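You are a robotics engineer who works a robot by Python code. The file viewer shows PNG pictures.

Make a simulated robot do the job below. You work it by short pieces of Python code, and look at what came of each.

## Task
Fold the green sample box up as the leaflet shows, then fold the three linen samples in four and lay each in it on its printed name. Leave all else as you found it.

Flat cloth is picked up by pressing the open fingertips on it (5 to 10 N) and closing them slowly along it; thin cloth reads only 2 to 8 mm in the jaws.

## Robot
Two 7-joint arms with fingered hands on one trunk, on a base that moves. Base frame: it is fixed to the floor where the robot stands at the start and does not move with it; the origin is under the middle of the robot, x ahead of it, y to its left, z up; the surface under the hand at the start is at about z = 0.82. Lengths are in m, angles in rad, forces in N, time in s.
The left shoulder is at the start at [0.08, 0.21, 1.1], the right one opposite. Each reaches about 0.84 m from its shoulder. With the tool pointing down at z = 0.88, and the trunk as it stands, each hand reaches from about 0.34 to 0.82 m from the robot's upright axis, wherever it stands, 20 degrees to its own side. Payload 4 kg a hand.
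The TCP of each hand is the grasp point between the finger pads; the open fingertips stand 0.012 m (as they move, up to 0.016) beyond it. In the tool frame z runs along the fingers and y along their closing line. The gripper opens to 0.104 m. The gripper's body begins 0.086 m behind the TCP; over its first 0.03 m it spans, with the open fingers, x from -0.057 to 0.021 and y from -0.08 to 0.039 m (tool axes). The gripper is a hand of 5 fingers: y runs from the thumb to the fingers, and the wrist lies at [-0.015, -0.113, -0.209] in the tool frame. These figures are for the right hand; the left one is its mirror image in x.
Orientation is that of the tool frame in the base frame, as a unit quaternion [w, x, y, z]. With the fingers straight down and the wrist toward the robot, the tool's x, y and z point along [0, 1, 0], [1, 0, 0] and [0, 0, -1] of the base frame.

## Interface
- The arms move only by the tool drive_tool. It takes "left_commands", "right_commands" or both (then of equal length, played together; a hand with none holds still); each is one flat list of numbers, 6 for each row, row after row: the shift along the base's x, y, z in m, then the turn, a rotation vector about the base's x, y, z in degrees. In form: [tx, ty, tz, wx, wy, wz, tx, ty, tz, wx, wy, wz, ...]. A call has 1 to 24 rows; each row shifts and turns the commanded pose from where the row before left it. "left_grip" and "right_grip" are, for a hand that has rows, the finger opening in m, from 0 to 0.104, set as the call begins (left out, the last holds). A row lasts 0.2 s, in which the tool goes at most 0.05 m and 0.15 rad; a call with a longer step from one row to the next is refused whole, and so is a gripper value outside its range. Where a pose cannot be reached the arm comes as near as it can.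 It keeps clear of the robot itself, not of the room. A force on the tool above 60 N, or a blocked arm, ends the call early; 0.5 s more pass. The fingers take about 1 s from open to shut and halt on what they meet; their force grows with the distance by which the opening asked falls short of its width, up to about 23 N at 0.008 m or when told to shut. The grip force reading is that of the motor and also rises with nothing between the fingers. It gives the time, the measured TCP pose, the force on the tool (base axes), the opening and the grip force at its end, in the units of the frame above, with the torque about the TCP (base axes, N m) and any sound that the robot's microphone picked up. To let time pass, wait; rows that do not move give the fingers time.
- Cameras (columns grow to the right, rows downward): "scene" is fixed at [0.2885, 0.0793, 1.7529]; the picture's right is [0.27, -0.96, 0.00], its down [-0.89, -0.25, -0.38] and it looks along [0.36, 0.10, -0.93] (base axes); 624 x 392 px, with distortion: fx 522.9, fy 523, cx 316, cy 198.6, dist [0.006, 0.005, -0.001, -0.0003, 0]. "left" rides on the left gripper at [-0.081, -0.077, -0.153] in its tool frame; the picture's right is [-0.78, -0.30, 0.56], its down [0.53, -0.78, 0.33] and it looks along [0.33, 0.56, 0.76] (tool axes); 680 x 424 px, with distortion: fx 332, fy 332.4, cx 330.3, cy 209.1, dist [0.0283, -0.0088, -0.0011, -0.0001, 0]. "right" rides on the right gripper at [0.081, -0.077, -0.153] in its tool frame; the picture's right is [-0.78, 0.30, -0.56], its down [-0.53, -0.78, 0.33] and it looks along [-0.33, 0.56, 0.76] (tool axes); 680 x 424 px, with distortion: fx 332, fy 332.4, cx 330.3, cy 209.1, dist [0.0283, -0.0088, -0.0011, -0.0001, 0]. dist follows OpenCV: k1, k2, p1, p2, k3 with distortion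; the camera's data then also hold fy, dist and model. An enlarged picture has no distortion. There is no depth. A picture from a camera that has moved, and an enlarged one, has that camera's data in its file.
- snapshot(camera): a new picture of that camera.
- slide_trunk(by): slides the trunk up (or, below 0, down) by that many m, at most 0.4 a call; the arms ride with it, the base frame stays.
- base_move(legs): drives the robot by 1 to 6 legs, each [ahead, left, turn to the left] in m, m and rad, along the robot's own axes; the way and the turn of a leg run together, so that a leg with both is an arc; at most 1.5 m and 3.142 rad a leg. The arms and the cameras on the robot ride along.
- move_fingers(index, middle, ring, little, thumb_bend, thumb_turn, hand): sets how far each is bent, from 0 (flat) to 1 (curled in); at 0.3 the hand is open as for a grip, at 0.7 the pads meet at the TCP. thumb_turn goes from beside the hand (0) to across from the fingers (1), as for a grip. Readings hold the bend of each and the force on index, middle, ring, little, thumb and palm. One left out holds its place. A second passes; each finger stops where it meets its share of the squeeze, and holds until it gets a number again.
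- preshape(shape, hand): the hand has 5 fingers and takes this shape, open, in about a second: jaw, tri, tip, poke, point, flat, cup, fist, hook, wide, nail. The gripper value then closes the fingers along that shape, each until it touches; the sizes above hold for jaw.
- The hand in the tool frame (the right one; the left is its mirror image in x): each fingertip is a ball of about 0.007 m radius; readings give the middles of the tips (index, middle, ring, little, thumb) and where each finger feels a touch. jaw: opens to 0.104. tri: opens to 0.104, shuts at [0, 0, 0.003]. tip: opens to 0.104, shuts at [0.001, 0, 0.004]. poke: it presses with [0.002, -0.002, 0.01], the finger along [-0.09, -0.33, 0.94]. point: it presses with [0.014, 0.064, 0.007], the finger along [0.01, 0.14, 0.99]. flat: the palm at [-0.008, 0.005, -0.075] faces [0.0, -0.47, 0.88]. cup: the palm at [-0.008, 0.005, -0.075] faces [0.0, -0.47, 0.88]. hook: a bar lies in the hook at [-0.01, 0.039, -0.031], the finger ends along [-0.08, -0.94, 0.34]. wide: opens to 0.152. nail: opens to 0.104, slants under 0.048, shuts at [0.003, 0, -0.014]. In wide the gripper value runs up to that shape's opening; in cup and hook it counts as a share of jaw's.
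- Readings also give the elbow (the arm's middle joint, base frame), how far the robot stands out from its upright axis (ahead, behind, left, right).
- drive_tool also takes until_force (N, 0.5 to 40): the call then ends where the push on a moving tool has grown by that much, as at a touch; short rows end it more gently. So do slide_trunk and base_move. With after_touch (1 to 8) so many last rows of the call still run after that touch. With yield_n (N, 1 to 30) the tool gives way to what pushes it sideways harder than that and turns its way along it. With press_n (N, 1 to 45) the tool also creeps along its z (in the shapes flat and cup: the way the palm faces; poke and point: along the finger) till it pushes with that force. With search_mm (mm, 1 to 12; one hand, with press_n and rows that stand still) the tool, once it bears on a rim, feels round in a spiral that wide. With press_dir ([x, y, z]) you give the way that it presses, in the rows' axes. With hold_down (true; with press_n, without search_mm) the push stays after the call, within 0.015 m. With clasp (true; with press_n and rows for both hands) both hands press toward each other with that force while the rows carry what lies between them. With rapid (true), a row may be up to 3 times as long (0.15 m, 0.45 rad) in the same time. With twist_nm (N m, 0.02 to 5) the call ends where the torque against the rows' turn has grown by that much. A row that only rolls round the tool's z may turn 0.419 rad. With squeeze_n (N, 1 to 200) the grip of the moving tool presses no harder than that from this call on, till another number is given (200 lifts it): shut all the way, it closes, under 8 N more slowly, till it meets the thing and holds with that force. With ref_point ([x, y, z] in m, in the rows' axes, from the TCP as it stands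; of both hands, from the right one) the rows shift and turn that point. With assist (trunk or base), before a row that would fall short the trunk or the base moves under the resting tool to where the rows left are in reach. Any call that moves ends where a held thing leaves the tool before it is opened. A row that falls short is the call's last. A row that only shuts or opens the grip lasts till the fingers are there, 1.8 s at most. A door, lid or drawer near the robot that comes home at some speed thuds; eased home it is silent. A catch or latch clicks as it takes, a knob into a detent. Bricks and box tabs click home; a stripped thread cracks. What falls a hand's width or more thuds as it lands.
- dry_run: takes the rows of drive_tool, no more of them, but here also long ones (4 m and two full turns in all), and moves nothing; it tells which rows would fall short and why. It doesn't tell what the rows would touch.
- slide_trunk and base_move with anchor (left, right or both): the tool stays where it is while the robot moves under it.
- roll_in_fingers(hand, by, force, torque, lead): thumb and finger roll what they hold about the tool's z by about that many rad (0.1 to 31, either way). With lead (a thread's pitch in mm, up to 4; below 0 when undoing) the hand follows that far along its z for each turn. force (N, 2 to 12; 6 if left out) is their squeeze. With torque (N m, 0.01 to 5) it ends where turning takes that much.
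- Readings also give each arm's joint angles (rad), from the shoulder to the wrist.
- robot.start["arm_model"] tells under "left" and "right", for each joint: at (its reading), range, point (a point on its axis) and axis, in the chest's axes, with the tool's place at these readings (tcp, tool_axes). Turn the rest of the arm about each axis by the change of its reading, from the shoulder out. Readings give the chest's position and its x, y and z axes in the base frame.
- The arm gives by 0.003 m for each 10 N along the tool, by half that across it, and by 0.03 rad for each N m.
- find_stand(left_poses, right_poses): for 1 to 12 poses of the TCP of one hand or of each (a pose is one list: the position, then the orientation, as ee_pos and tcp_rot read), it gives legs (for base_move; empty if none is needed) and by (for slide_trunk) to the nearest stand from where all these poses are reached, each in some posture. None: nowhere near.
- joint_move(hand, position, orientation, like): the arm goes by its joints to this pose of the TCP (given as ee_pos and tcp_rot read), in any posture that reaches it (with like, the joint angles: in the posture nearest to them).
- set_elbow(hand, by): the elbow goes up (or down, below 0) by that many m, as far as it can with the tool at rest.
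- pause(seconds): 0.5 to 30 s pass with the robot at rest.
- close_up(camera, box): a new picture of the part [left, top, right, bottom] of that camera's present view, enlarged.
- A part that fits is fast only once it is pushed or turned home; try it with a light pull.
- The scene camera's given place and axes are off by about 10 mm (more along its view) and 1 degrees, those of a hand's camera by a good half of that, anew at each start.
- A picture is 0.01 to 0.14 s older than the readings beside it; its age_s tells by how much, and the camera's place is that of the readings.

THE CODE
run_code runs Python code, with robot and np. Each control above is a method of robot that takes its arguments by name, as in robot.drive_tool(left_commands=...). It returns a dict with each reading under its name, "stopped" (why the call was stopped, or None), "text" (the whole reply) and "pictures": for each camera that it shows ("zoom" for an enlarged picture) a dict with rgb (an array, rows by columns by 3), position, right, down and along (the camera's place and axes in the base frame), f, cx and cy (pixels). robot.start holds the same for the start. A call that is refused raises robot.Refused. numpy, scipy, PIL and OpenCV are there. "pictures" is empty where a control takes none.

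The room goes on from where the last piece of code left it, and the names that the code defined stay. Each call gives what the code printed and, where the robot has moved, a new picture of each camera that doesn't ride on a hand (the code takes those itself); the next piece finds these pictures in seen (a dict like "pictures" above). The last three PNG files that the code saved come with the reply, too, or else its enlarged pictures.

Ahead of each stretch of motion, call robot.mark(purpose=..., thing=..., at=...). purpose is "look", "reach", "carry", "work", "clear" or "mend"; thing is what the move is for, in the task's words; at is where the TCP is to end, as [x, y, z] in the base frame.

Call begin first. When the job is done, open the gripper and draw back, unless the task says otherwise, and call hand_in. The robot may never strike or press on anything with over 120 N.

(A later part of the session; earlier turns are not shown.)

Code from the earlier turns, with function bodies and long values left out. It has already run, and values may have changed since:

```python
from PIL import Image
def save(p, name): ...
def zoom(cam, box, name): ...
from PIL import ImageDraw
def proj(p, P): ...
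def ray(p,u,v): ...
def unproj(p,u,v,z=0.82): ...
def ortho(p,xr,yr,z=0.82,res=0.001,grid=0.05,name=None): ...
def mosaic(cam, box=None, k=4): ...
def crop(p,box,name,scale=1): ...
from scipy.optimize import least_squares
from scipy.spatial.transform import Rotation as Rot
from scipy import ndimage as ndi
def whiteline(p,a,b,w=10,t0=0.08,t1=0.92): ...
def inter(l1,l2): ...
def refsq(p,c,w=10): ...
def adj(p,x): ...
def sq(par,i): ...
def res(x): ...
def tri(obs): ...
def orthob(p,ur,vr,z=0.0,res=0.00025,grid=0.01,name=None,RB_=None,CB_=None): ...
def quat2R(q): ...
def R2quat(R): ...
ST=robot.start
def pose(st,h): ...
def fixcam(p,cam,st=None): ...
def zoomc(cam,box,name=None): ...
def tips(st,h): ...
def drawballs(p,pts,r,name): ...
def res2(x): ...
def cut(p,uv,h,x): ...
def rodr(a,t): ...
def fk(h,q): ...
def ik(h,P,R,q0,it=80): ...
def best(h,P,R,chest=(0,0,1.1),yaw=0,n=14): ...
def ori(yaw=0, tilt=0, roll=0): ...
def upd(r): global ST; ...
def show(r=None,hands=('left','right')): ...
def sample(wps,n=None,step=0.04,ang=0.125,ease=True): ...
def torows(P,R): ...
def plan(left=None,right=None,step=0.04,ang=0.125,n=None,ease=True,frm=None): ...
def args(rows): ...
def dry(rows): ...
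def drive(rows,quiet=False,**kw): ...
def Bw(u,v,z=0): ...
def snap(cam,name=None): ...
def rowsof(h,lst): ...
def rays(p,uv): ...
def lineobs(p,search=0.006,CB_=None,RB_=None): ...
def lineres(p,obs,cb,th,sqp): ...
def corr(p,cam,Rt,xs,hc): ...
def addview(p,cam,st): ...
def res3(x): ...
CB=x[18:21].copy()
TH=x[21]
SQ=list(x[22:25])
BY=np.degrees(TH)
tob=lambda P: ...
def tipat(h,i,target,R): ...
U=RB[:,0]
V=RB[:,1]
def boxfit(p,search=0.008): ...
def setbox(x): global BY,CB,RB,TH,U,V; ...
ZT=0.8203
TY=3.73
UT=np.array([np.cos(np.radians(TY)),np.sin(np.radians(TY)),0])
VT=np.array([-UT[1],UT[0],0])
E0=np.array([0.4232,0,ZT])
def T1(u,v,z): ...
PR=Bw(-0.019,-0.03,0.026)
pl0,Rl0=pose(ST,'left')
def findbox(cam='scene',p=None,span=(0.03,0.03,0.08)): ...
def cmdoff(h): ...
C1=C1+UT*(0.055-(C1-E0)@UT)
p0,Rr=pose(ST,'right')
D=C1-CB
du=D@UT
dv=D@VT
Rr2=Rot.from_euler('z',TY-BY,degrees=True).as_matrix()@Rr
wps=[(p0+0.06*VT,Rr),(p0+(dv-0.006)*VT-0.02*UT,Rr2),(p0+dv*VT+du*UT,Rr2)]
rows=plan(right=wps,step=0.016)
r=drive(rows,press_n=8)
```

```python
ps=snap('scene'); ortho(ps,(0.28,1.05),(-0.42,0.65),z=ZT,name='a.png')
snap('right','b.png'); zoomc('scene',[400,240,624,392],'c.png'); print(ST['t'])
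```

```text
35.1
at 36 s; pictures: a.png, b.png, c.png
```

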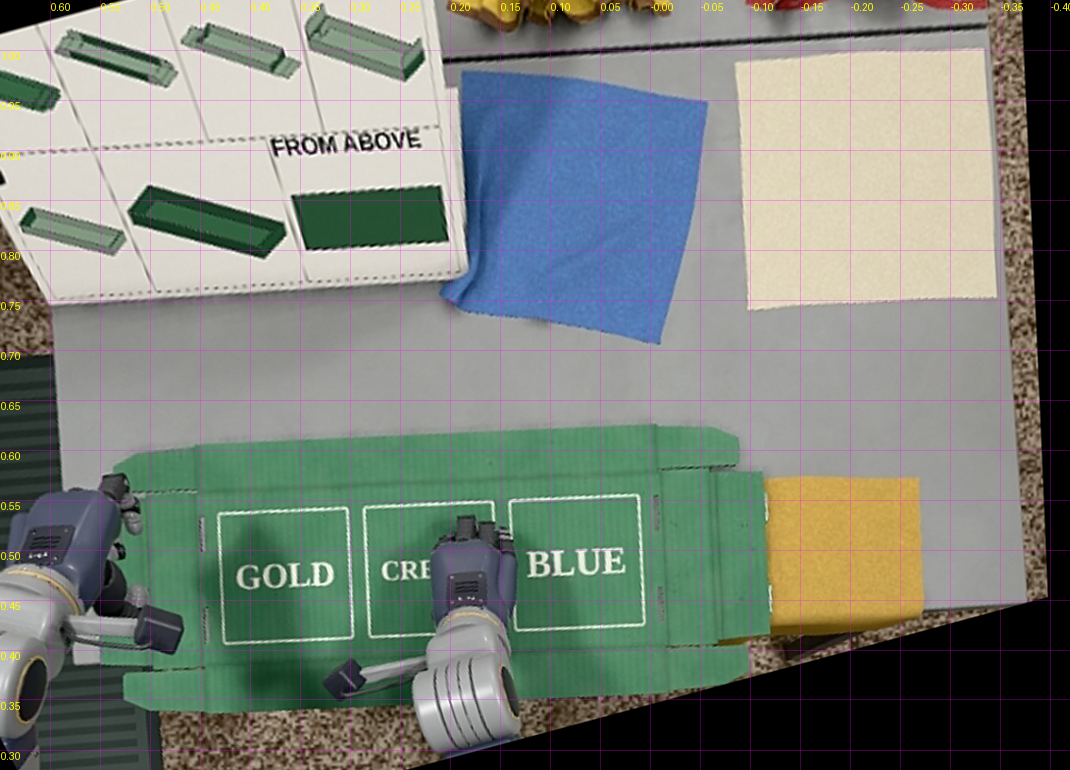

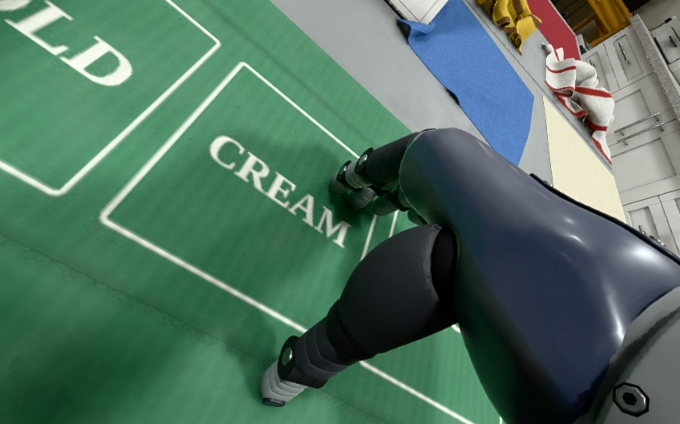

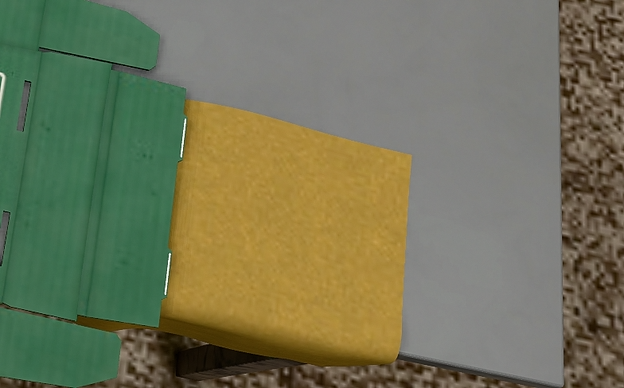

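```python
def cpose(h):
    P,R=pose(ST,h); o=cmdoff(h); return (P+o*(np.abs(o)>0.0015),R)
def planc(left=None,right=None,**kw):
    return plan(left,right,frm={h:cpose(h) for h,w in(('left',left),('right',right)) if w is not None},**kw)
PG=np.array([0.507,-0.205,ZT+0.02]); PLh=Bw(-0.017,0.10,0.02)
robot.mark(purpose='mend',thing='gold linen sample: draw it back onto the table',at=[0.507,-0.205,ZT+0.012])
upd(robot.preshape(shape='jaw',hand='left'))
print(cmdoff('right'))
p0,Rr=pose(ST,'right'); pl0,Rl0=pose(ST,'left')
rows=planc(right=[(p0+[0,-0.005,0.035],Rr),(PG+[-0.01,0.06,0.04],ori(38,1.5)),(PG,ori(43,1.5))],left=[(PLh+[0,0.06,0.07],ori(BY,1)),(PLh,ori(BY,1.5))])
dry(rows)
r=drive(rows,right_grip=0.104,left_grip=0.104)
print(tips(ST,'right'),tob(tips(ST,'left')))
findbox('scene'); snap('right','a.png');
```

```text
[-0.0008 -0.0011 -0.0048]
DRY 13 rows: every row is in reach
left fingertips at the last pose, as now bent (base frame): [[0.515, 0.315, 0.84], [0.515, 0.332, 0.839], [0.515, 0.348, 0.843], [0.51, 0.363, 0.861], [0.397, 0.315, 0.838]]
right fingertips at the last pose, as now bent (base frame): [[0.544, -0.162, 0.838], [0.556, -0.174, 0.837], [0.569, -0.186, 0.841], [0.576, -0.2, 0.86], [0.463, -0.246, 0.84]]
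t 42.1 stopped None
  left pos [0.4575 0.3175 0.8411] F [0.5, 0.0, -1.1] M [0.02, 0.01, 0.01] w 0.0991 gf 0.0 ff [0.0, 0.0, 0.0, 0.0, 0.1, 0.0]
  right pos [ 0.5043 -0.2068  0.8421] F [-0.4, 0.9, 0.0] M [-0.04, -0.02, 0.0] w 0.0974 gf 0.1 ff [0.1, 0.0, 0.1, 0.0, 0.0, 0.1]
  extra {"left joints allow a turn about the tool's z of": [3.665, -1.222], "right joints allow a turn about the tool's z of": [3.665, -1.222]}
[[ 0.5421 -0.1633  0.8402]
 [ 0.555  -0.1749  0.8384]
 [ 0.5676 -0.1875  0.8428]
 [ 0.5746 -0.2008  0.862 ]
 [ 0.4607 -0.2464  0.8402]] [[ 0.0383  0.0938  0.0174]
 [ 0.0399  0.1094  0.016 ]
 [ 0.0389  0.1255  0.0201]
 [ 0.0334  0.1407  0.0378]
 [-0.0793  0.0992  0.0144]]
box scene [0.4811 0.2188 0.8228] yaw 2.66 n 129 rms 0.18 edge dist 0.0721
at 43 s; pictures: scene, a.png
```

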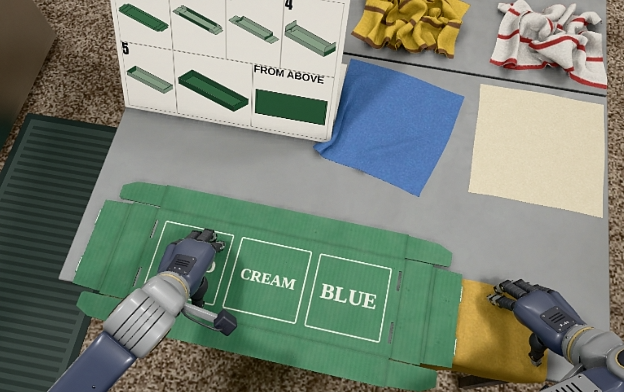

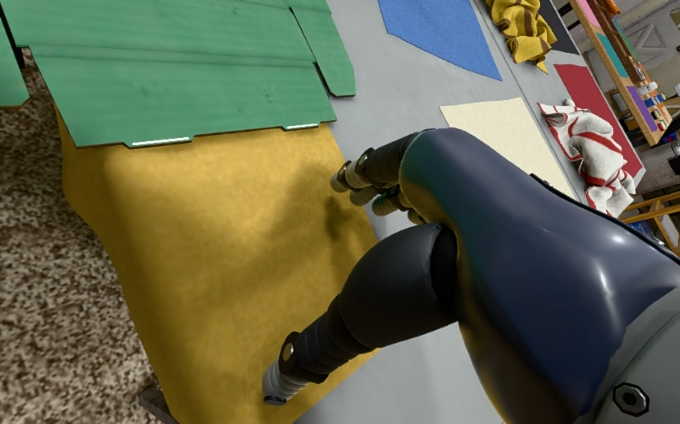

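```python
def rv(axis,deg): return np.asarray(axis,float)*deg
r=drive(rowsof('left',[np.r_[0.002*U+[0,0,-0.004],rv(V,0.3)],np.r_[0.001*U+[0,0,-0.003],rv(V,0.3)],(0,0,-0.001),(0,0,0),(0,0,0)]),press_n=6,hold_down=True)
ax=-pose(ST,'right')[1][:,0]
r=drive(rowsof('right',[np.r_[0.001,0.001,-0.005,rv(ax,0.5)],np.r_[0.001,0.001,-0.003,rv(ax,0.5)],(0,0,-0.001),(0,0,0),(0,0,0)]),press_n=7)
print(tips(ST,'right'))
p0,Rr=pose(ST,'right')
rows=plan(right=[(p0+[0.008,-0.025,0],Rr),(p0+[0.05,-0.055,0],Rr)],step=0.010)
r=drive(rows,press_n=7)
findbox('scene'); snap('right','a.png');
```

```text
t 46.5 stopped None
  left pos [0.4604 0.3172 0.8327] F [-1.6, -0.2, 6.7] M [0.02, -0.1, 0.01] w 0.0984 gf 0.0 ff [0.0, 4.4, 0.1, 0.0, 2.6, 0.0]
  right pos [ 0.5039 -0.2071  0.8422] F [0.3, 0.3, -0.4] M [0.03, 0.03, -0.02] w 0.0974 gf 0.0 ff [0.0, 0.1, 0.1, 0.1, 0.0, 0.1]
  extra {'left_mean force': [-1.86, -0.36, 7.53], 'left_still pressing with': 6, 'left_touch': [None, [0.0107, 0.0608, 0.0112], None, None, [0.0002, -0.0603, 0.008]], 'right_mean force': [0.2, -0.17, -0.18], "left joints allow a turn about the tool's z of": [3.665, -1.222]}
t 48.1 stopped None
  left pos [0.4602 0.3171 0.8323] F [-1.7, -0.8, 5.2] M [0.07, -0.17, 0.06] w 0.0985 gf 0.0 ff [0.0, 3.6, 0.0, 0.1, 1.0, 0.0]
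  right pos [ 0.5061 -0.2052  0.8312] F [-0.5, -0.1, 7.7] M [-0.09, 0.02, -0.04] w 0.0971 gf 0.1 ff [0.0, 0.0, 0.1, 0.0, 0.1, 0.1]
  extra {'left_mean force': [-2.01, -0.45, 6.58], 'left_still pressing with': 6, 'left_touch': [None, [0.0098, 0.0616, 0.012], None, None, [0.0001, -0.0601, 0.0077]], 'right_mean force': [-0.22, -0.18, 8.39], "right joints allow a turn about the tool's z of": [3.491, -1.047]}
[[ 0.5438 -0.1616  0.8303]
 [ 0.558  -0.1724  0.829 ]
 [ 0.5693 -0.1858  0.8329]
 [ 0.5761 -0.1993  0.8522]
 [ 0.4617 -0.2465  0.8281]]
t 50.5 stopped None
  left pos [0.461  0.318  0.8326] F [1.6, 0.8, 6.3] M [0.01, 0.09, -0.01] w 0.0943 gf 0.1 ff [0.0, 2.3, 0.0, 0.1, 3.8, 0.0]
  right pos [ 0.5583 -0.2611  0.8295] F [-1.6, -0.3, 5.8] M [-0.02, 0.0, 0.0] w 0.0946 gf 0.1 ff [0.0, 0.0, 0.1, 0.0, 0.1, 0.0]
  extra {'left_still pressing with': 6, 'left_touch': [None, [0.0101, 0.0628, 0.0117], None, None, [-0.0032, -0.0618, 0.0082]], "right joints allow a turn about the tool's z of": [2.967, -0.349]}
box scene [0.4841 0.2191 0.8228] yaw 2.97 n 129 rms 0.18 edge dist 0.0750
at 51 s; pictures: scene, a.png
```

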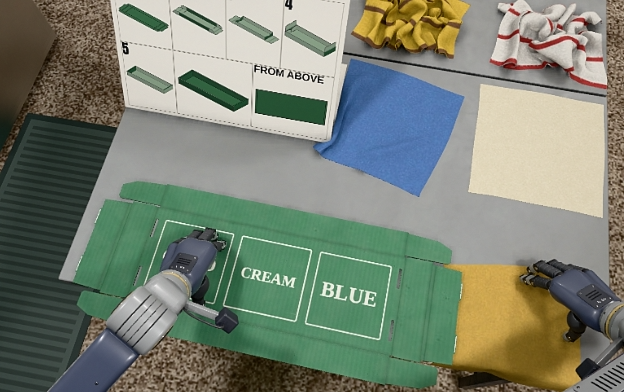

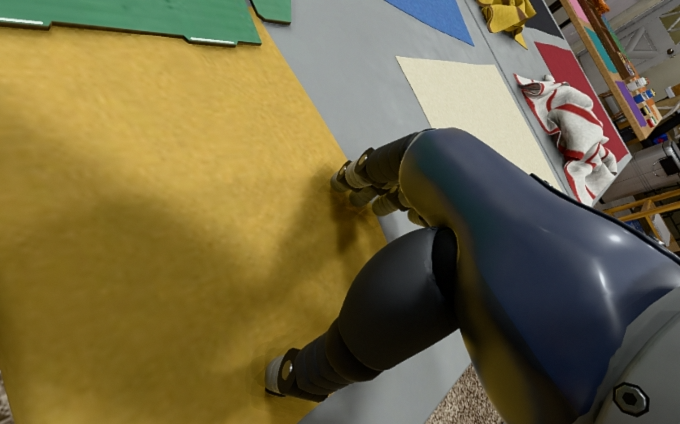

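```python
ortho(snap('scene'),(0.36,0.80),(-0.42,0.05),z=ZT,res=0.0007,name='a.png'); ortho(snap('right'),(0.36,0.80),(-0.42,0.05),z=ZT,res=0.0007,name='b.png'); print(ST['right_joint angles'])
```

```text
[0.389, 1.021, 0.819, 0.611, -0.007, -1.499, -1.635]
at 54 s; pictures: a.png, b.png
```

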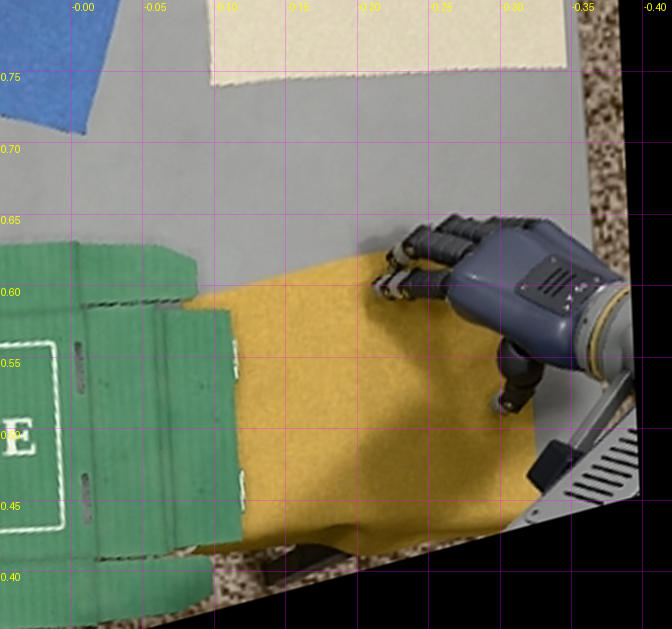

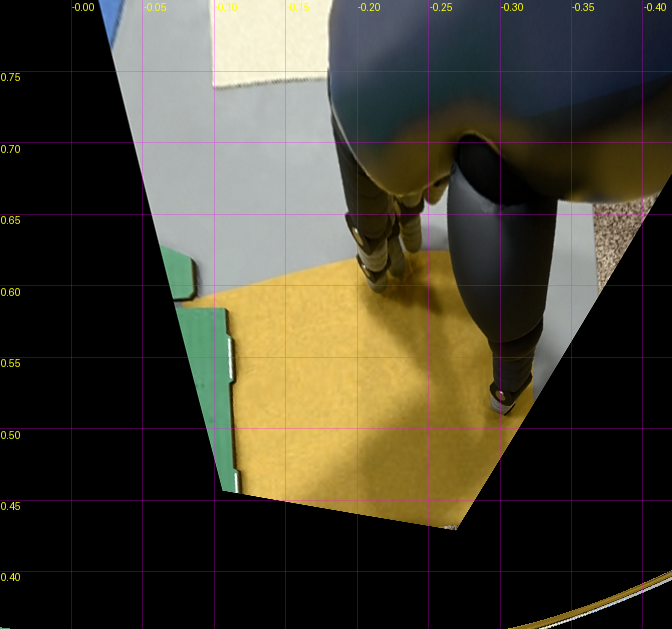

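```python
p0,Rr=pose(ST,'right'); pl0,Rl0=pose(ST,'left')
Rl2=Rot.from_euler('z',0.7,degrees=True).as_matrix()@Rl0
rows=plan(right=[(p0+[0.004,-0.018,0],Rr),(p0+[0.04,-0.019,0],Rr),(p0+[0.095,-0.016,0],Rr)],left=[(pl0+0.028*VT,Rl0),(pl0+0.036*VT-0.002*UT,Rl0)],step=0.010)
# time the blank's shift to the first rows, its pull toward me to the last
n=len(rows['right']); L=np.zeros((n,6)); L[:4,:3]=np.outer([0.15,0.35,0.35,0.15],0.034*VT); L[-4:,:3]=np.outer([0.2,0.3,0.3,0.2],-0.021*UT); L[-4:,5]=0.7/4
rows['left']=L; dry(rows)
```

```text
DRY 12 rows: right hand would fall short: row 7, 8, 9, 10, 11, 12 (row 7: joint 4 at its end (1 is at the shoulder); short by 0.012 m and 0.0 rad; no clear posture reaches the last pose from here; it does with the base 0.071 m ahead and -0.071 to the left; it does with the tool turned by [-0.384, -0.349, -0.017] rad about the base axes; with assist the robot looks for a place from which the rows are in reach)
left fingertips at the last pose, as now bent (base frame): [[0.495, 0.348, 0.828], [0.495, 0.365, 0.827], [0.494, 0.381, 0.831], [0.49, 0.397, 0.849], [0.381, 0.348, 0.828]]
right fingertips at the last pose, as now bent (base frame): [[0.691, -0.232, 0.826], [0.703, -0.244, 0.826], [0.716, -0.255, 0.829], [0.723, -0.269, 0.848], [0.612, -0.314, 0.825]]
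at 56 s; pictures: scene
```

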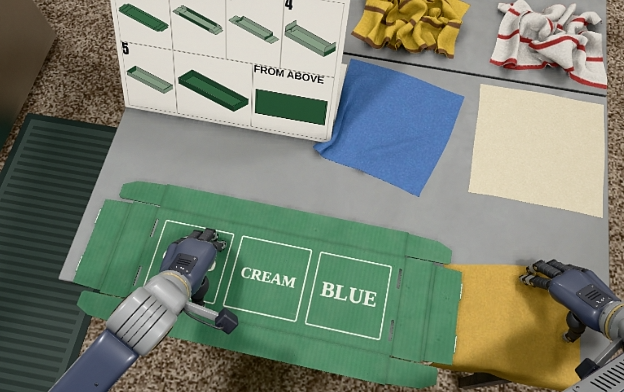

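```python
def rotabout(R,axis,deg): return Rot.from_rotvec(np.asarray(axis)/np.linalg.norm(axis)*np.radians(deg)).as_matrix()@R
yax=Rr[:,1]*[1,1,0]
rows=plan(right=[(p0+[0.004,-0.018,0],rotabout(Rr,yax,-4)),(p0+[0.04,-0.019,0],rotabout(Rr,yax,-13)),(p0+[0.095,-0.016,0],rotabout(Rr,yax,-25))],step=0.010)
n=len(rows['right']); L=np.zeros((n,6)); L[:4,:3]=np.outer([0.15,0.35,0.35,0.15],0.034*VT); L[-4:,:3]=np.outer([0.2,0.3,0.3,0.2],-0.021*UT); L[-4:,5]=0.7/4
rows['left']=L; d=dry(rows)
if 'fall short' not in d['text']:
    r=drive(rows,press_n=7,press_dir=[0,0,-1])
    findbox('scene',span=(0.04,0.05,0.06)); ortho(snap('scene'),(0.33,0.80),(-0.42,0.62),z=ZT,res=0.001,name='a.png'); print(tob(tips(ST,'left')))
```

```text
DRY 12 rows: every row is in reach
left fingertips at the last pose, as now bent (base frame): [[0.495, 0.348, 0.828], [0.495, 0.365, 0.827], [0.494, 0.381, 0.831], [0.49, 0.397, 0.849], [0.381, 0.347, 0.827]]
right fingertips at the last pose, as now bent (base frame): [[0.692, -0.233, 0.823], [0.703, -0.243, 0.831], [0.713, -0.253, 0.841], [0.714, -0.26, 0.864], [0.612, -0.314, 0.824]]
t 61.7 stopped None
  left pos [0.4382 0.3517 0.8332] F [3.0, -0.2, 9.0] M [0.03, 0.01, -0.07] w 0.0936 gf 0.1 ff [0.1, 4.1, 0.1, 0.1, 7.6, 0.0]
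  right pos [ 0.6537 -0.2747  0.8308] F [-1.4, 0.4, 5.4] M [0.0, 0.01, 0.01] w 0.0916 gf 0.1 ff [0.3, 0.1, 0.0, 0.1, 0.7, 0.0]
  extra {'left_touch': [None, [0.0084, 0.0614, 0.0123], None, None, [0.0011, -0.058, 0.0095]], 'right_touch': [[0.0087, 0.0569, 0.0088], None, None, None, [0.0032, -0.0639, 0.0083]], "left joints allow a turn about the tool's z of": [3.84, -1.222], "right joints allow a turn about the tool's z of": [1.396, -0.349]}
box scene [0.4726 0.2199 0.8228] yaw 3.44 n 128 rms 0.17 edge dist 0.0636
[[ 0.0316  0.128   0.0092]
 [ 0.0333  0.1436  0.0078]
 [ 0.0325  0.1597  0.0119]
 [ 0.0298  0.1759  0.0296]
 [-0.0793  0.1351  0.0057]]
at 63 s; pictures: scene, a.png
```

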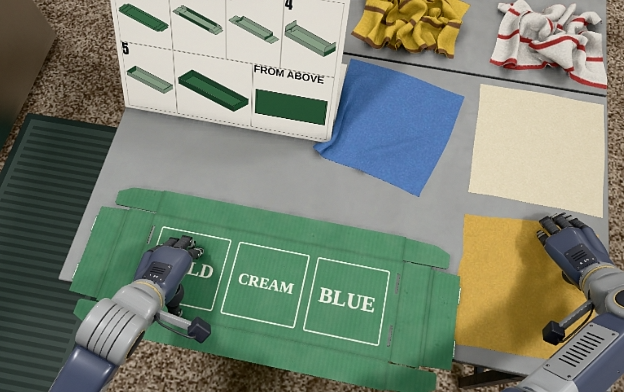

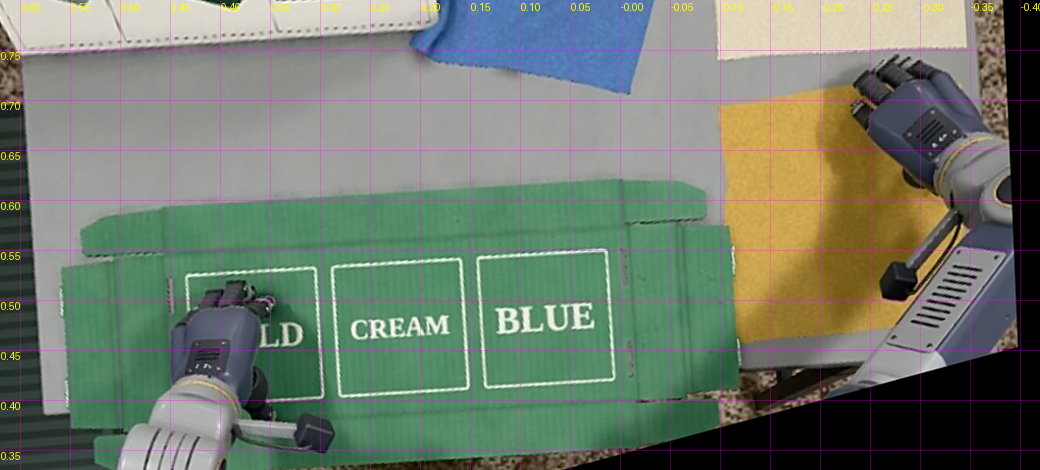

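```python
print(ST['t'],cmdoff('right'),cmdoff('left'))
findbox('left')
NAIL={'right':np.array([[0.001,0.030,-0.014],[0,0,0],[0,0,0],[0,0,0],[0.001,-0.031,-0.014]])}
Rf=ori(BY,-30); VF=-0.015
tip_wait=Bw(0.158,VF,0.011)
Pw=tip_wait-Rf@NAIL['right'][0]
p0,Rr=pose(ST,'right')
robot.mark(purpose='reach',thing='green sample box: far wall',at=[float(v) for v in Pw])
rows=planc(right=[(p0+[-0.003,0.003,0.04],Rr),(np.array([0.63,-0.02,0.905]),ori(20,-15,-8)),(Pw+[0,0,0.04],Rf)])
d=dry(rows)
if 'fall short' not in d['text']:
    drive(rows,right_grip=0.104,quiet=True)
    upd(robot.preshape(shape='nail',hand='right'))
    drive(plan(right=[(Pw+[0,0,0.004],Rf)],step=0.012),right_grip=0.046)
    print(ST['right_fingertips'],tob(tips(ST,'right')))
    snap('right','a.png')
```

```text
61.7 [-0.0005 -0.0003 -0.0042] [-0.0021 -0.0015 -0.0041]
box left [0.4723 0.2191 0.8228] yaw 3.69 n 53 rms 0.10 edge dist 0.0632
DRY 15 rows: right hand would fall short: row 15 (row 15: joint 4 at its end (1 is at the shoulder); short by 0.016 m and 0.035 rad; the last pose is in reach with the trunk moved by -0.1 m; with assist the robot looks for a place from which the rows are in reach)
right fingertips at the last pose, as now bent (base frame): [[0.646, 0.219, 0.845], [0.647, 0.202, 0.844], [0.651, 0.185, 0.847], [0.657, 0.171, 0.865], [0.548, 0.207, 0.904]]
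at 65 s; pictures: scene
```

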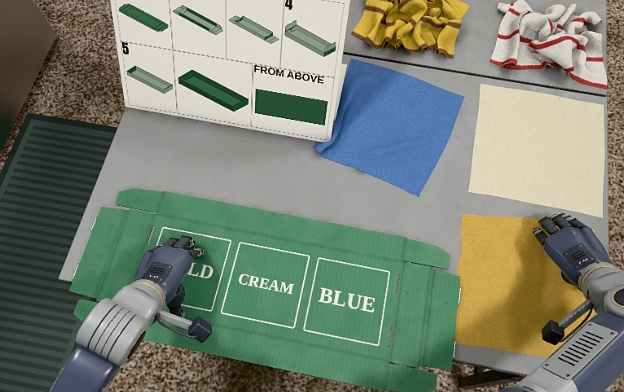

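```python
Rf=ori(BY,-27,12); VF=-0.03
tip_wait=Bw(0.155,VF,0.011); Pw=tip_wait-Rf@NAIL['right'][0]
rows=planc(right=[(p0+[-0.003,0.003,0.04],Rr),(np.array([0.62,-0.02,0.905]),ori(20,-12,-5)),(Pw+[0,0,0.04],Rf)])
d=dry({'right':np.vstack([rows['right'],[[0,0,-0.04,0,0,0]]])})
if 'fall short' not in d['text']:
    robot.mark(purpose='reach',thing='green sample box: far wall',at=[float(v) for v in Pw])
    drive(rows,right_grip=0.104,quiet=True)
    upd(robot.preshape(shape='nail',hand='right'))
    drive(plan(right=[(Pw+[0,0,0.004],Rf)],step=0.010),right_grip=0.046)
    print(ST['right_fingertips'],tob(tips(ST,'right')))
    snap('right','a.png')
```

```text
DRY 16 rows: every row is in reach
right fingertips at the last pose, as now bent (base frame): [[0.642, 0.209, 0.809], [0.647, 0.193, 0.804], [0.649, 0.175, 0.804], [0.654, 0.157, 0.819], [0.546, 0.198, 0.86]]
t 74.7 stopped None
  left pos [0.4381 0.3513 0.8333] F [0.0, 0.6, 9.4] M [0.01, -0.1, -0.16] w 0.0934 gf 0.0 ff [0.0, 5.0, 0.1, 0.0, 4.0, 0.0]
  right pos [0.5953 0.1987 0.8376] F [-0.3, -0.1, 0.2] M [-0.03, -0.02, 0.02] w 0.0464 gf 0.1 ff [0.0, 0.1, 0.1, 0.0, 0.1, 0.1]
  extra {'left_touch': [None, [0.0089, 0.0618, 0.0119], None, None, [-0.0051, -0.0594, 0.0092]], "right joints allow a turn about the tool's z of": [0.349, -0.524]}
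[[0.0015, 0.0304, -0.0136], [-0.0089, -0.0038, -0.0464], [-0.0252, -0.007, -0.0546], [-0.036, -0.0085, -0.0618], [0.0007, -0.0304, -0.015]] [[ 0.1547 -0.0298  0.0133]
 [ 0.1374 -0.0469  0.0553]
 [ 0.1365 -0.0646  0.0608]
 [ 0.1373 -0.0767  0.0657]
 [ 0.1009 -0.0307  0.0416]]
at 75 s; pictures: scene, a.png
```

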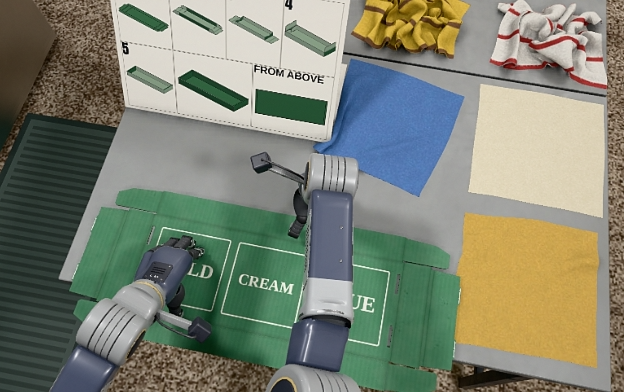

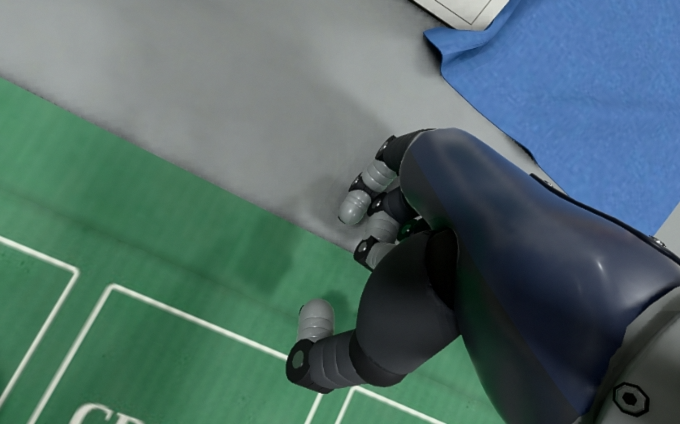

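```python
pl0,Rl0=pose(ST,'left')
Ful=E0+VT*((pl0-E0)@VT)+[0,0,0.0]
robot.mark(purpose='work',thing='green sample box: rock it so that the far wall lifts',at=[float(v) for v in pl0+[0,0,0.005]])
r=drive(rowsof('left',[np.r_[0,0,0,-VT*a] for a in (1,1.7,1.7,1.6,1.0)]+[(0,0,0)]),ref_point=[float(v) for v in Ful-pl0],press_n=8,hold_down=True)
print(tob(tips(ST,'left')))
snap('right','a.png'); snap('left','b.png');
```

```text
t 76.8 stopped None
  left pos [0.4358 0.3517 0.8364] F [2.1, 1.8, 9.3] M [-0.03, 0.35, 0.01] w 0.0934 gf 0.0 ff [0.0, 1.5, 0.0, 0.0, 8.2, 0.0]
  right pos [0.5948 0.1989 0.8396] F [0.0, -0.4, -1.4] M [0.05, 0.0, -0.02] w 0.0459 gf 0.0 ff [0.1, 0.1, 0.0, 0.2, 0.0, 0.0]
  extra {'left_still pressing with': 8, 'left_touch': [None, [0.0084, 0.0637, 0.0111], None, None, [-0.0059, -0.0605, 0.0084]], "left joints allow a turn about the tool's z of": [4.014, -1.396]}
[[ 0.03    0.129   0.0189]
 [ 0.0324  0.145   0.017 ]
 [ 0.0306  0.1607  0.0216]
 [ 0.0259  0.177   0.0388]
 [-0.0812  0.1338  0.0044]]
at 78 s; pictures: scene, a.png, b.png
```

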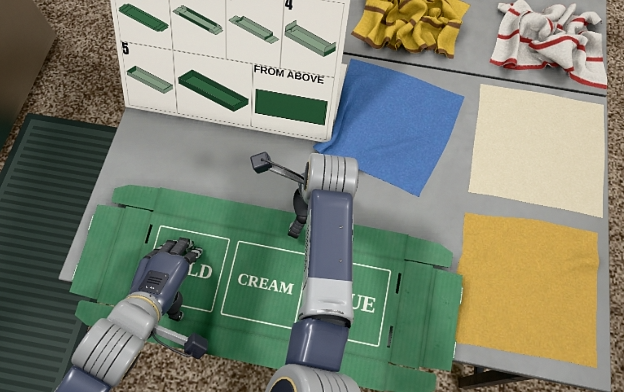

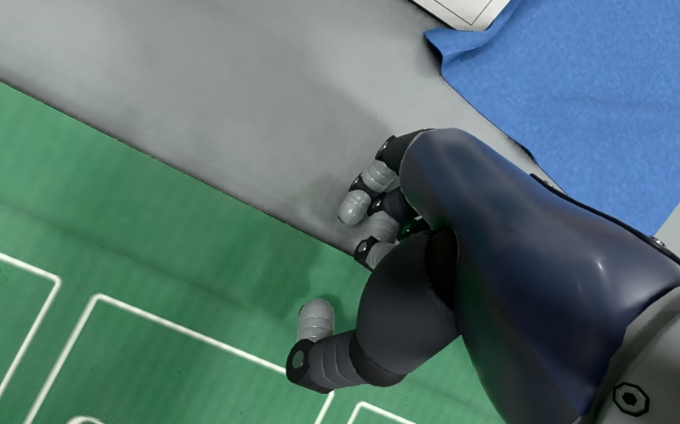

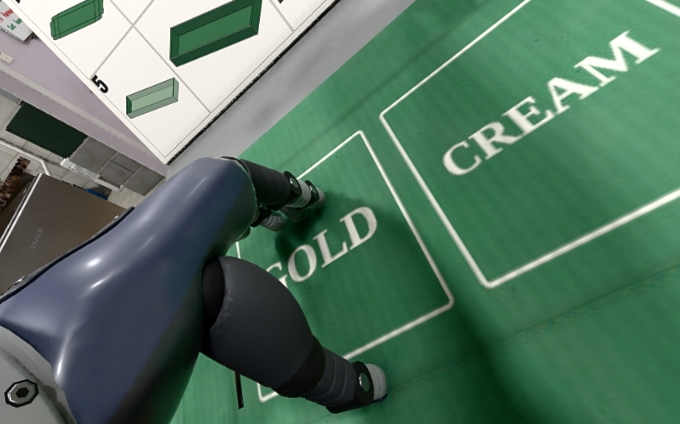

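```python
def box6(ps_,x0):
    x=np.array(x0,float)
    for it in range(3):
        Rb=Rot.from_euler('ZYX',x[3:]).as_matrix(); O=[lineobs(p,0.007,x[:3],Rb) for p in ps_]
        def f(x):
            Rb=Rot.from_euler('ZYX',x[3:]).as_matrix(); out=[]
            for p,o in zip(ps_,O):
                if len(o)==0: continue
                d=rays(p,o[:,:2])@Rb; c=(p['position']-x[:3])@Rb; q=c+d*(-c[2]/d[:,2])[:,None]
                out.append(np.where(o[:,3]==0,q[:,0]-o[:,4]*SQ[1]/2,q[:,1]-(1-o[:,2])*SQ[2]-o[:,4]*SQ[0]/2))
            return np.concatenate(out)/0.0004
        s=least_squares(f,x,loss='soft_l1'); x=s.x
    return x,[len(o) for o in O],np.std(s.fun)*0.4
pl=snap('left'); pr=snap('right'); ps=snap('scene')
x6,nn,rms=box6([pl,pr,ps],np.r_[CB+[-0.002,0,0.006],TH,-0.096,0]); print(x6,np.degrees(x6[3:]),nn,rms)
Rb=Rot.from_euler('ZYX',x6[3:]).as_matrix()
def drawlines(p,lines,name,col=(255,0,0)):
    im=Image.fromarray(np.asarray(p['rgb']).astype(np.uint8)); d=ImageDraw.Draw(im)
    for a,b in lines:
        uv=proj(p,np.linspace(a,b,25)); uv=uv[np.abs(uv).max(1)<3000]
        for q in uv: d.ellipse([q[0]-1,q[1]-1,q[0]+1,q[1]+1],fill=col)
    im.save(name)
ln=[(x6[:3]+Rb@[0.1343,-0.23,0],x6[:3]+Rb@[0.1343,0.23,0])]
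drawlines(pr,ln,'a.png'); drawlines(pl,ln,'b.png')
print('edge',tob(x6[:3]+Rb@[0.1343,VF,0]),'tips',tob(tips(ST,'right')))
```

```text
[ 0.4704  0.2189  0.8304  0.0639 -0.1117  0.0032] [ 3.6598 -6.402   0.184 ] [53, 22, 92] 13.781238389008804
edge [ 0.1315 -0.0301  0.0225] tips [[ 0.1542 -0.0294  0.0153]
 [ 0.137  -0.0465  0.0573]
 [ 0.1363 -0.0642  0.0628]
 [ 0.1372 -0.077   0.0668]
 [ 0.1004 -0.0306  0.0436]]
at 80 s; pictures: a.png, b.png
```

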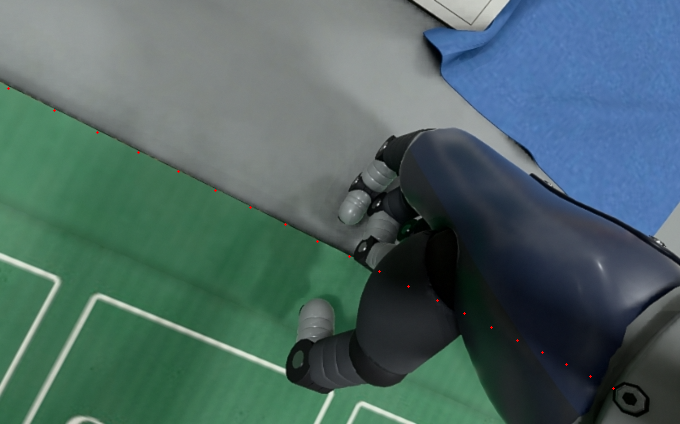

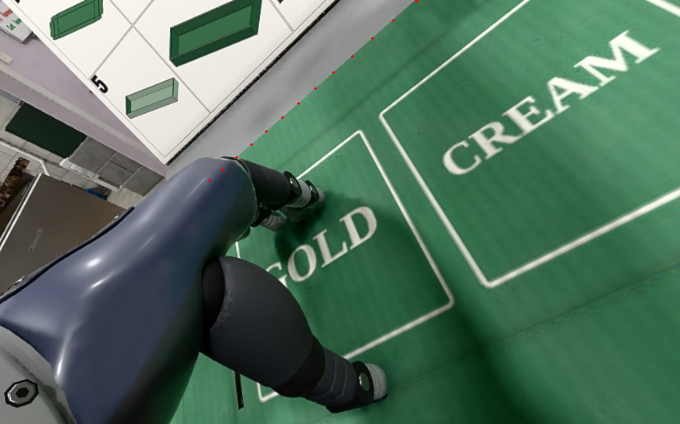

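```python
CB=CB+(-0.001)*U
robot.mark(purpose='work',thing='green sample box: fold the far wall up',at=[float(v) for v in tipat('right',0,Bw(0.080,VF,0.036),Rf)[0]])
r=drive(plan(right=[tipat('right',0,Bw(0.146,VF,0.0100),Rf),tipat('right',0,Bw(0.1205,VF,0.0095),Rf)],step=0.009),quiet=True)
print(tob(tips(ST,'right'))[0],ST['right_ft_force'],ST['right_finger forces'])
if np.linalg.norm(ST['right_ft_force'])<3:
    pl0,Rl0=pose(ST,'left')
    r=drive(rowsof('left',[np.r_[0,0,0,VT*a] for a in (1.2,1.8,1.8,1.6,1.2)]+[(0,0,0)]*2),ref_point=[float(v) for v in Ful-pl0],press_n=18,hold_down=True)
    print(tob(tips(ST,'left')),tob(tips(ST,'right'))[0])
snap('right','a.png'); snap('left','b.png');
```

```text
[ 0.1196 -0.0326  0.011 ] [3.1, -2.2, 0.9] [1.8, 2.9, 0.0, 0.0, 0.1, 0.0]
at 83 s; pictures: scene, a.png, b.png
```

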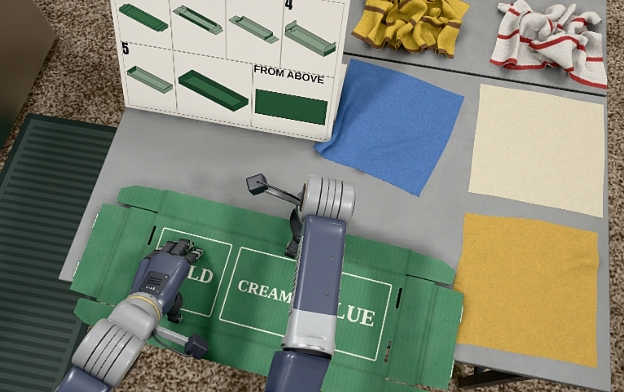

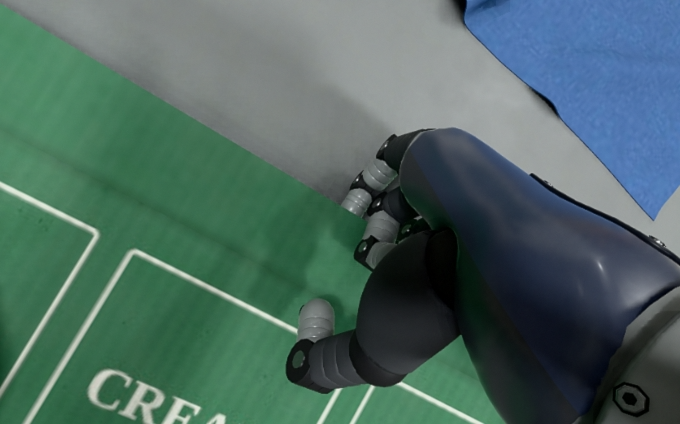

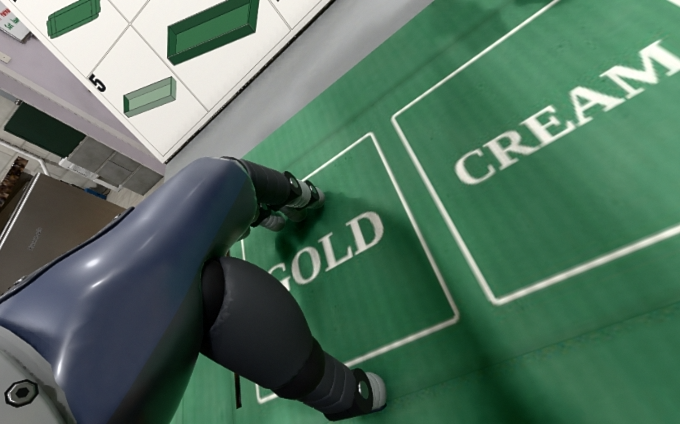

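```python
pl=snap('left'); pr=snap('right'); ps=snap('scene')
bestf=None
for dth in np.radians([-2,-3,-4,-5,-6]):
    piv=Bw(-0.03,0.135,0); Q=Rot.from_euler('z',dth).as_matrix(); c=piv+Q@(x6[:3]-piv)
    o=box6([pl,pr],np.r_[c,x6[3]+dth,x6[4:]])
    if bestf is None or sum(o[1])>sum(bestf[1]): bestf=o
x6b,nn,rms=bestf; print(x6b,np.degrees(x6b[3:]),nn,rms)
Rb=Rot.from_euler('ZYX',x6b[3:]).as_matrix()
print('right tips in blank frame',(tips(ST,'right')-x6b[:3])@Rb); print('left tips',(tips(ST,'left')-x6b[:3])@Rb)
for v in(-0.233,0,0.233): print(v,'edge dist',(x6b[:3]+Rb@[0,v,0]-E0)@UT)
show(ST)
zoomc('right',[300,150,430,280],'a.png');
```

```text
[ 0.4574  0.2157  0.8251  0.0095 -0.1171  0.0075] [ 0.5439 -6.7068  0.4317] [51, 35] 0.7072833138480852
right tips in blank frame [[ 0.1352 -0.0228 -0.0069]
 [ 0.1241 -0.0399  0.0367]
 [ 0.1248 -0.0576  0.0423]
 [ 0.1268 -0.0703  0.0462]
 [ 0.0853 -0.0258  0.0275]]
left tips [[ 0.037   0.1319  0.0096]
 [ 0.0367  0.1475  0.0085]
 [ 0.0363  0.1636  0.0122]
 [ 0.0329  0.1798  0.0298]
 [-0.079   0.1324  0.0091]]
-0.233 edge dist 0.03543019588937533
0 edge dist 0.04817512296973696
0.233 edge dist 0.06092005005009858
t 81.8 stopped None
  left pos [0.4336 0.35   0.8348] F [-1.9, 0.5, 6.0] M [0.0, 0.31, -0.04] w 0.0942 gf 0.1 ff [0.0, 0.7, 0.1, 0.0, 6.4, 0.0]
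  right pos [0.5594 0.1941 0.8352] F [3.1, -2.2, 0.9] M [-0.02, -0.04, -0.01] w 0.0472 gf 0.0 ff [1.8, 2.9, 0.0, 0.0, 0.1, 0.0]
  extra {'left_still pressing with': 8, 'left_touch': [None, [0.0088, 0.0617, 0.0119], None, None, [0.0005, -0.0618, 0.0083]], 'right_touch': [[0.0024, 0.0271, -0.0166], [-0.0127, 0.0246, -0.0233], None, None, None], "right joints allow a turn about the tool's z of": [0.698, -0.873]}
at 87 s; pictures: a.png
```

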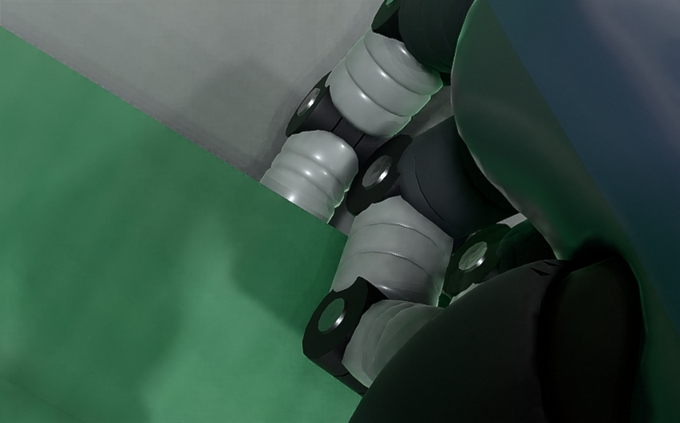

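```python
p0,Rr=pose(ST,'right')
Rh=ori(0.5,-18,6)
tg=tipat('right',0,tips(ST,'right')[0]+[0.036,0.012,0.016],Rh)
robot.mark(purpose='mend',thing='green sample box: far wall, take it with hooked fingers',at=[float(v) for v in tg[0]])
rows=planc(right=[(p0+[0.018,0,0.003],Rr),tg],step=0.014,ang=0.06); d=dry(rows)
if 'fall short' not in d['text']:
    drive(rows,quiet=True)
    r=upd(robot.preshape(shape='hook',hand='right')); show(r)
    print(ST['right_fingertips'],ST['right_bend']); print((tips(ST,'right')-x6b[:3])@Rb,tips(ST,'right'))
    snap('right','a.png')
```

```text
DRY 6 rows: every row is in reach
right fingertips at the last pose, as now bent (base frame): [[0.63, 0.206, 0.849], [0.608, 0.192, 0.889], [0.607, 0.175, 0.896], [0.608, 0.164, 0.901], [0.572, 0.205, 0.869]]
t 91.0 stopped None
  left pos [0.4329 0.3493 0.836 ] F [-1.8, 1.4, 8.9] M [0.01, 0.38, -0.02] w 0.0942 gf 0.0 ff [0.0, 1.6, 0.0, 0.0, 8.4, 0.0]
  right pos [0.5962 0.2062 0.844 ] F [0.9, -0.1, 0.2] M [-0.01, 0.01, 0.02] w 0.04 gf 0.1 ff [0.0, 0.0, 0.0, 0.0, 0.0, 0.0]
  extra {'left_still pressing with': 8, 'left_touch': [None, [0.0091, 0.0617, 0.0124], None, None, [0.0002, -0.0621, 0.0083]]}
[[0.0081, 0.0347, -0.015], [-0.0102, 0.0407, -0.0096], [-0.0281, 0.0353, -0.0138], [-0.0488, 0.0269, -0.0263], [0.0488, 0.0485, -0.0412]] [0.56, 0.49, 0.54, 0.61, 0.77, 0.15]
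[[ 0.178  -0.0039  0.0022]
 [ 0.1805 -0.0216 -0.0068]
 [ 0.1768 -0.0398 -0.0023]
 [ 0.1738 -0.0616  0.0108]
 [ 0.2029  0.0343  0.0234]] [[0.634  0.2135 0.848 ]
 [0.6377 0.1959 0.8392]
 [0.6337 0.1776 0.8431]
 [0.6294 0.1556 0.8556]
 [0.6559 0.2517 0.8723]]
at 91 s; pictures: scene, a.png
```

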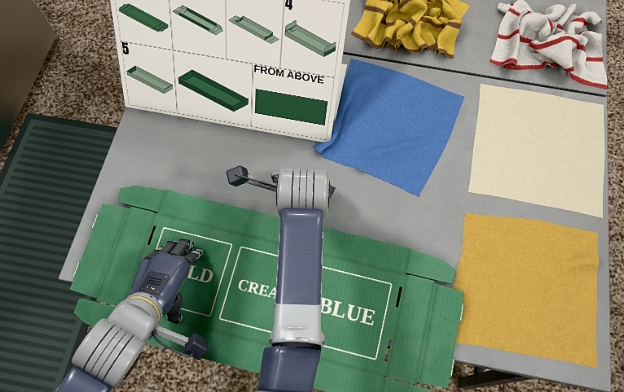

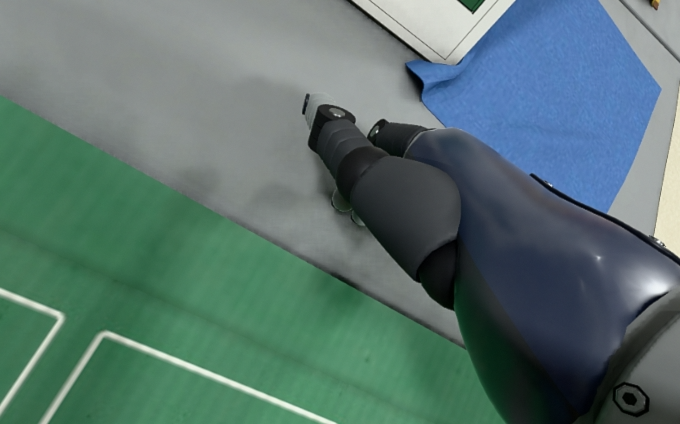

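```python
def box6(ps_,x0):
    x=np.array(x0,float)
    for it in range(4):
        Rb=Rot.from_euler('ZYX',x[3:]).as_matrix(); O=[lineobs(p,0.007 if it<2 else 0.005,x[:3],Rb) for p in ps_]
        def f(x):
            Rb=Rot.from_euler('ZYX',x[3:]).as_matrix(); out=[]
            for p,o in zip(ps_,O):
                if len(o)==0: continue
                d=rays(p,o[:,:2])@Rb; c=(p['position']-x[:3])@Rb; q=c+d*(-c[2]/d[:,2])[:,None]
                out.append(np.where(o[:,3]==0,q[:,0]-o[:,4]*SQ[1]/2,q[:,1]-(1-o[:,2])*SQ[2]-o[:,4]*SQ[0]/2))
            return np.concatenate(out)/0.0005
        s=least_squares(f,x,loss='soft_l1' if it<2 else 'cauchy'); x=s.x
    return x,[len(o) for o in O],np.median(np.abs(s.fun))*0.5
pl=snap('left'); pr=snap('right'); ps=snap('scene')
x6b,nn,rms=box6([pl,pr,ps],x6b); print(x6b,np.degrees(x6b[3:]),nn,rms); Rb=Rot.from_euler('ZYX',x6b[3:]).as_matrix()
print('edge',x6b[:3]+Rb@[0.1343,-0.02,0])
FT=np.array(ST['right_fingertips'])
for yw,ti,ro in[(25,-8,0),(30,-8,0),(30,-10,-5),(22,-10,-4)]:
    R=ori(yw,ti,ro); print(yw,ti,ro,np.round(((FT-FT[0])@R.T)[1:]*1000).tolist())
```

```text
[ 0.4588  0.2157  0.8265  0.0158 -0.1122  0.0059] [ 0.9051 -6.4271  0.3397] [52, 18, 89] 0.29011453897773154
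edge [0.5926 0.1978 0.8414]
25 -8 0 [[12.0, -14.0, -6.0], [16.0, -33.0, -1.0], [18.0, -54.0, 12.0], [-2.0, 44.0, 24.0]]
30 -8 0 [[14.0, -13.0, -6.0], [18.0, -31.0, -1.0], [23.0, -52.0, 12.0], [-5.0, 44.0, 24.0]]
30 -10 -5 [[14.0, -14.0, -5.0], [19.0, -31.0, 2.0], [24.0, -51.0, 17.0], [-6.0, 46.0, 20.0]]
22 -10 -4 [[12.0, -15.0, -5.0], [14.0, -33.0, 1.0], [16.0, -54.0, 16.0], [0.0, 46.0, 21.0]]
at 94 s; pictures: none, as the robot has not moved
```

```python
pl0,Rl0=pose(ST,'left')
Rh=ori(30,-8,2)
robot.mark(purpose='work',thing='green sample box: fold the far wall up',at=[0.51,0.19,0.86])
r=drive(rowsof('left',[np.r_[0,0,0,-VT*a] for a in (1.1,1.2)]+[(0,0,0)]),ref_point=[float(v) for v in Ful-pl0],press_n=9,hold_down=True,quiet=True)
pl=snap('left'); pr=snap('right'); ps=snap('scene')
x6b,nn,rms=box6([pl,pr,ps],x6b+[0,0,0.002,0,-0.035,0]); print(x6b,np.degrees(x6b[3:]),nn,rms); Rb=Rot.from_euler('ZYX',x6b[3:]).as_matrix()
VF=-0.01; e=x6b[:3]+Rb@[0.1343,VF,0]; print('edge',e)
Ub=Rb[:,0]*[1,1,0]; Ub/=np.linalg.norm(Ub)
def at(du): return np.r_[(e+du*Ub)[:2],0.8358]
rows=planc(right=[tipat('right',0,at(0.022),Rh),tipat('right',0,at(-0.012),Rh)],step=0.010,ang=0.1); d=dry(rows)
if 'fall short' not in d['text'] and e[2]>0.8455:
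    r=drive(rows)
    print((tips(ST,'right')-x6b[:3])@Rb); snap('right','a.png'); snap('left','b.png')
```

```text
[ 0.4584  0.2158  0.8289  0.0151 -0.1458  0.0053] [ 0.8664 -8.3564  0.3042] [52, 18, 89] 0.28714645379497583
edge [0.5915 0.2078 0.8484]
DRY 10 rows: every row is in reach
right fingertips at the last pose, as now bent (base frame): [[0.58, 0.207, 0.838], [0.591, 0.194, 0.831], [0.596, 0.175, 0.837], [0.598, 0.154, 0.851], [0.576, 0.252, 0.862]]
t 98.6 stopped None
  left pos [0.4331 0.3505 0.8369] F [-4.4, -0.3, 7.1] M [0.06, 0.05, 0.0] w 0.0933 gf 0.1 ff [0.0, 4.0, 0.0, 0.0, 4.4, 0.1]
  right pos [0.5529 0.1829 0.8275] F [3.5, -1.3, -1.4] M [0.02, 0.07, -0.13] w 0.04 gf 0.0 ff [3.8, 0.1, 0.0, 0.0, 0.0, 0.1]
  extra {'left_still pressing with': 9, 'left_touch': [None, [0.0088, 0.0617, 0.0114], None, None, [0.0011, -0.0631, 0.007]], 'right_touch': [[0.0118, 0.046, -0.0253], None, None, None, None], "right joints allow a turn about the tool's z of": [1.571, -1.047]}
[[ 0.1227 -0.0103 -0.0077]
 [ 0.1307 -0.0256 -0.0164]
 [ 0.1364 -0.0441 -0.0108]
 [ 0.1404 -0.0643  0.0038]
 [ 0.1216  0.0337  0.0169]]
at 99 s; pictures: scene, a.png, b.png
```

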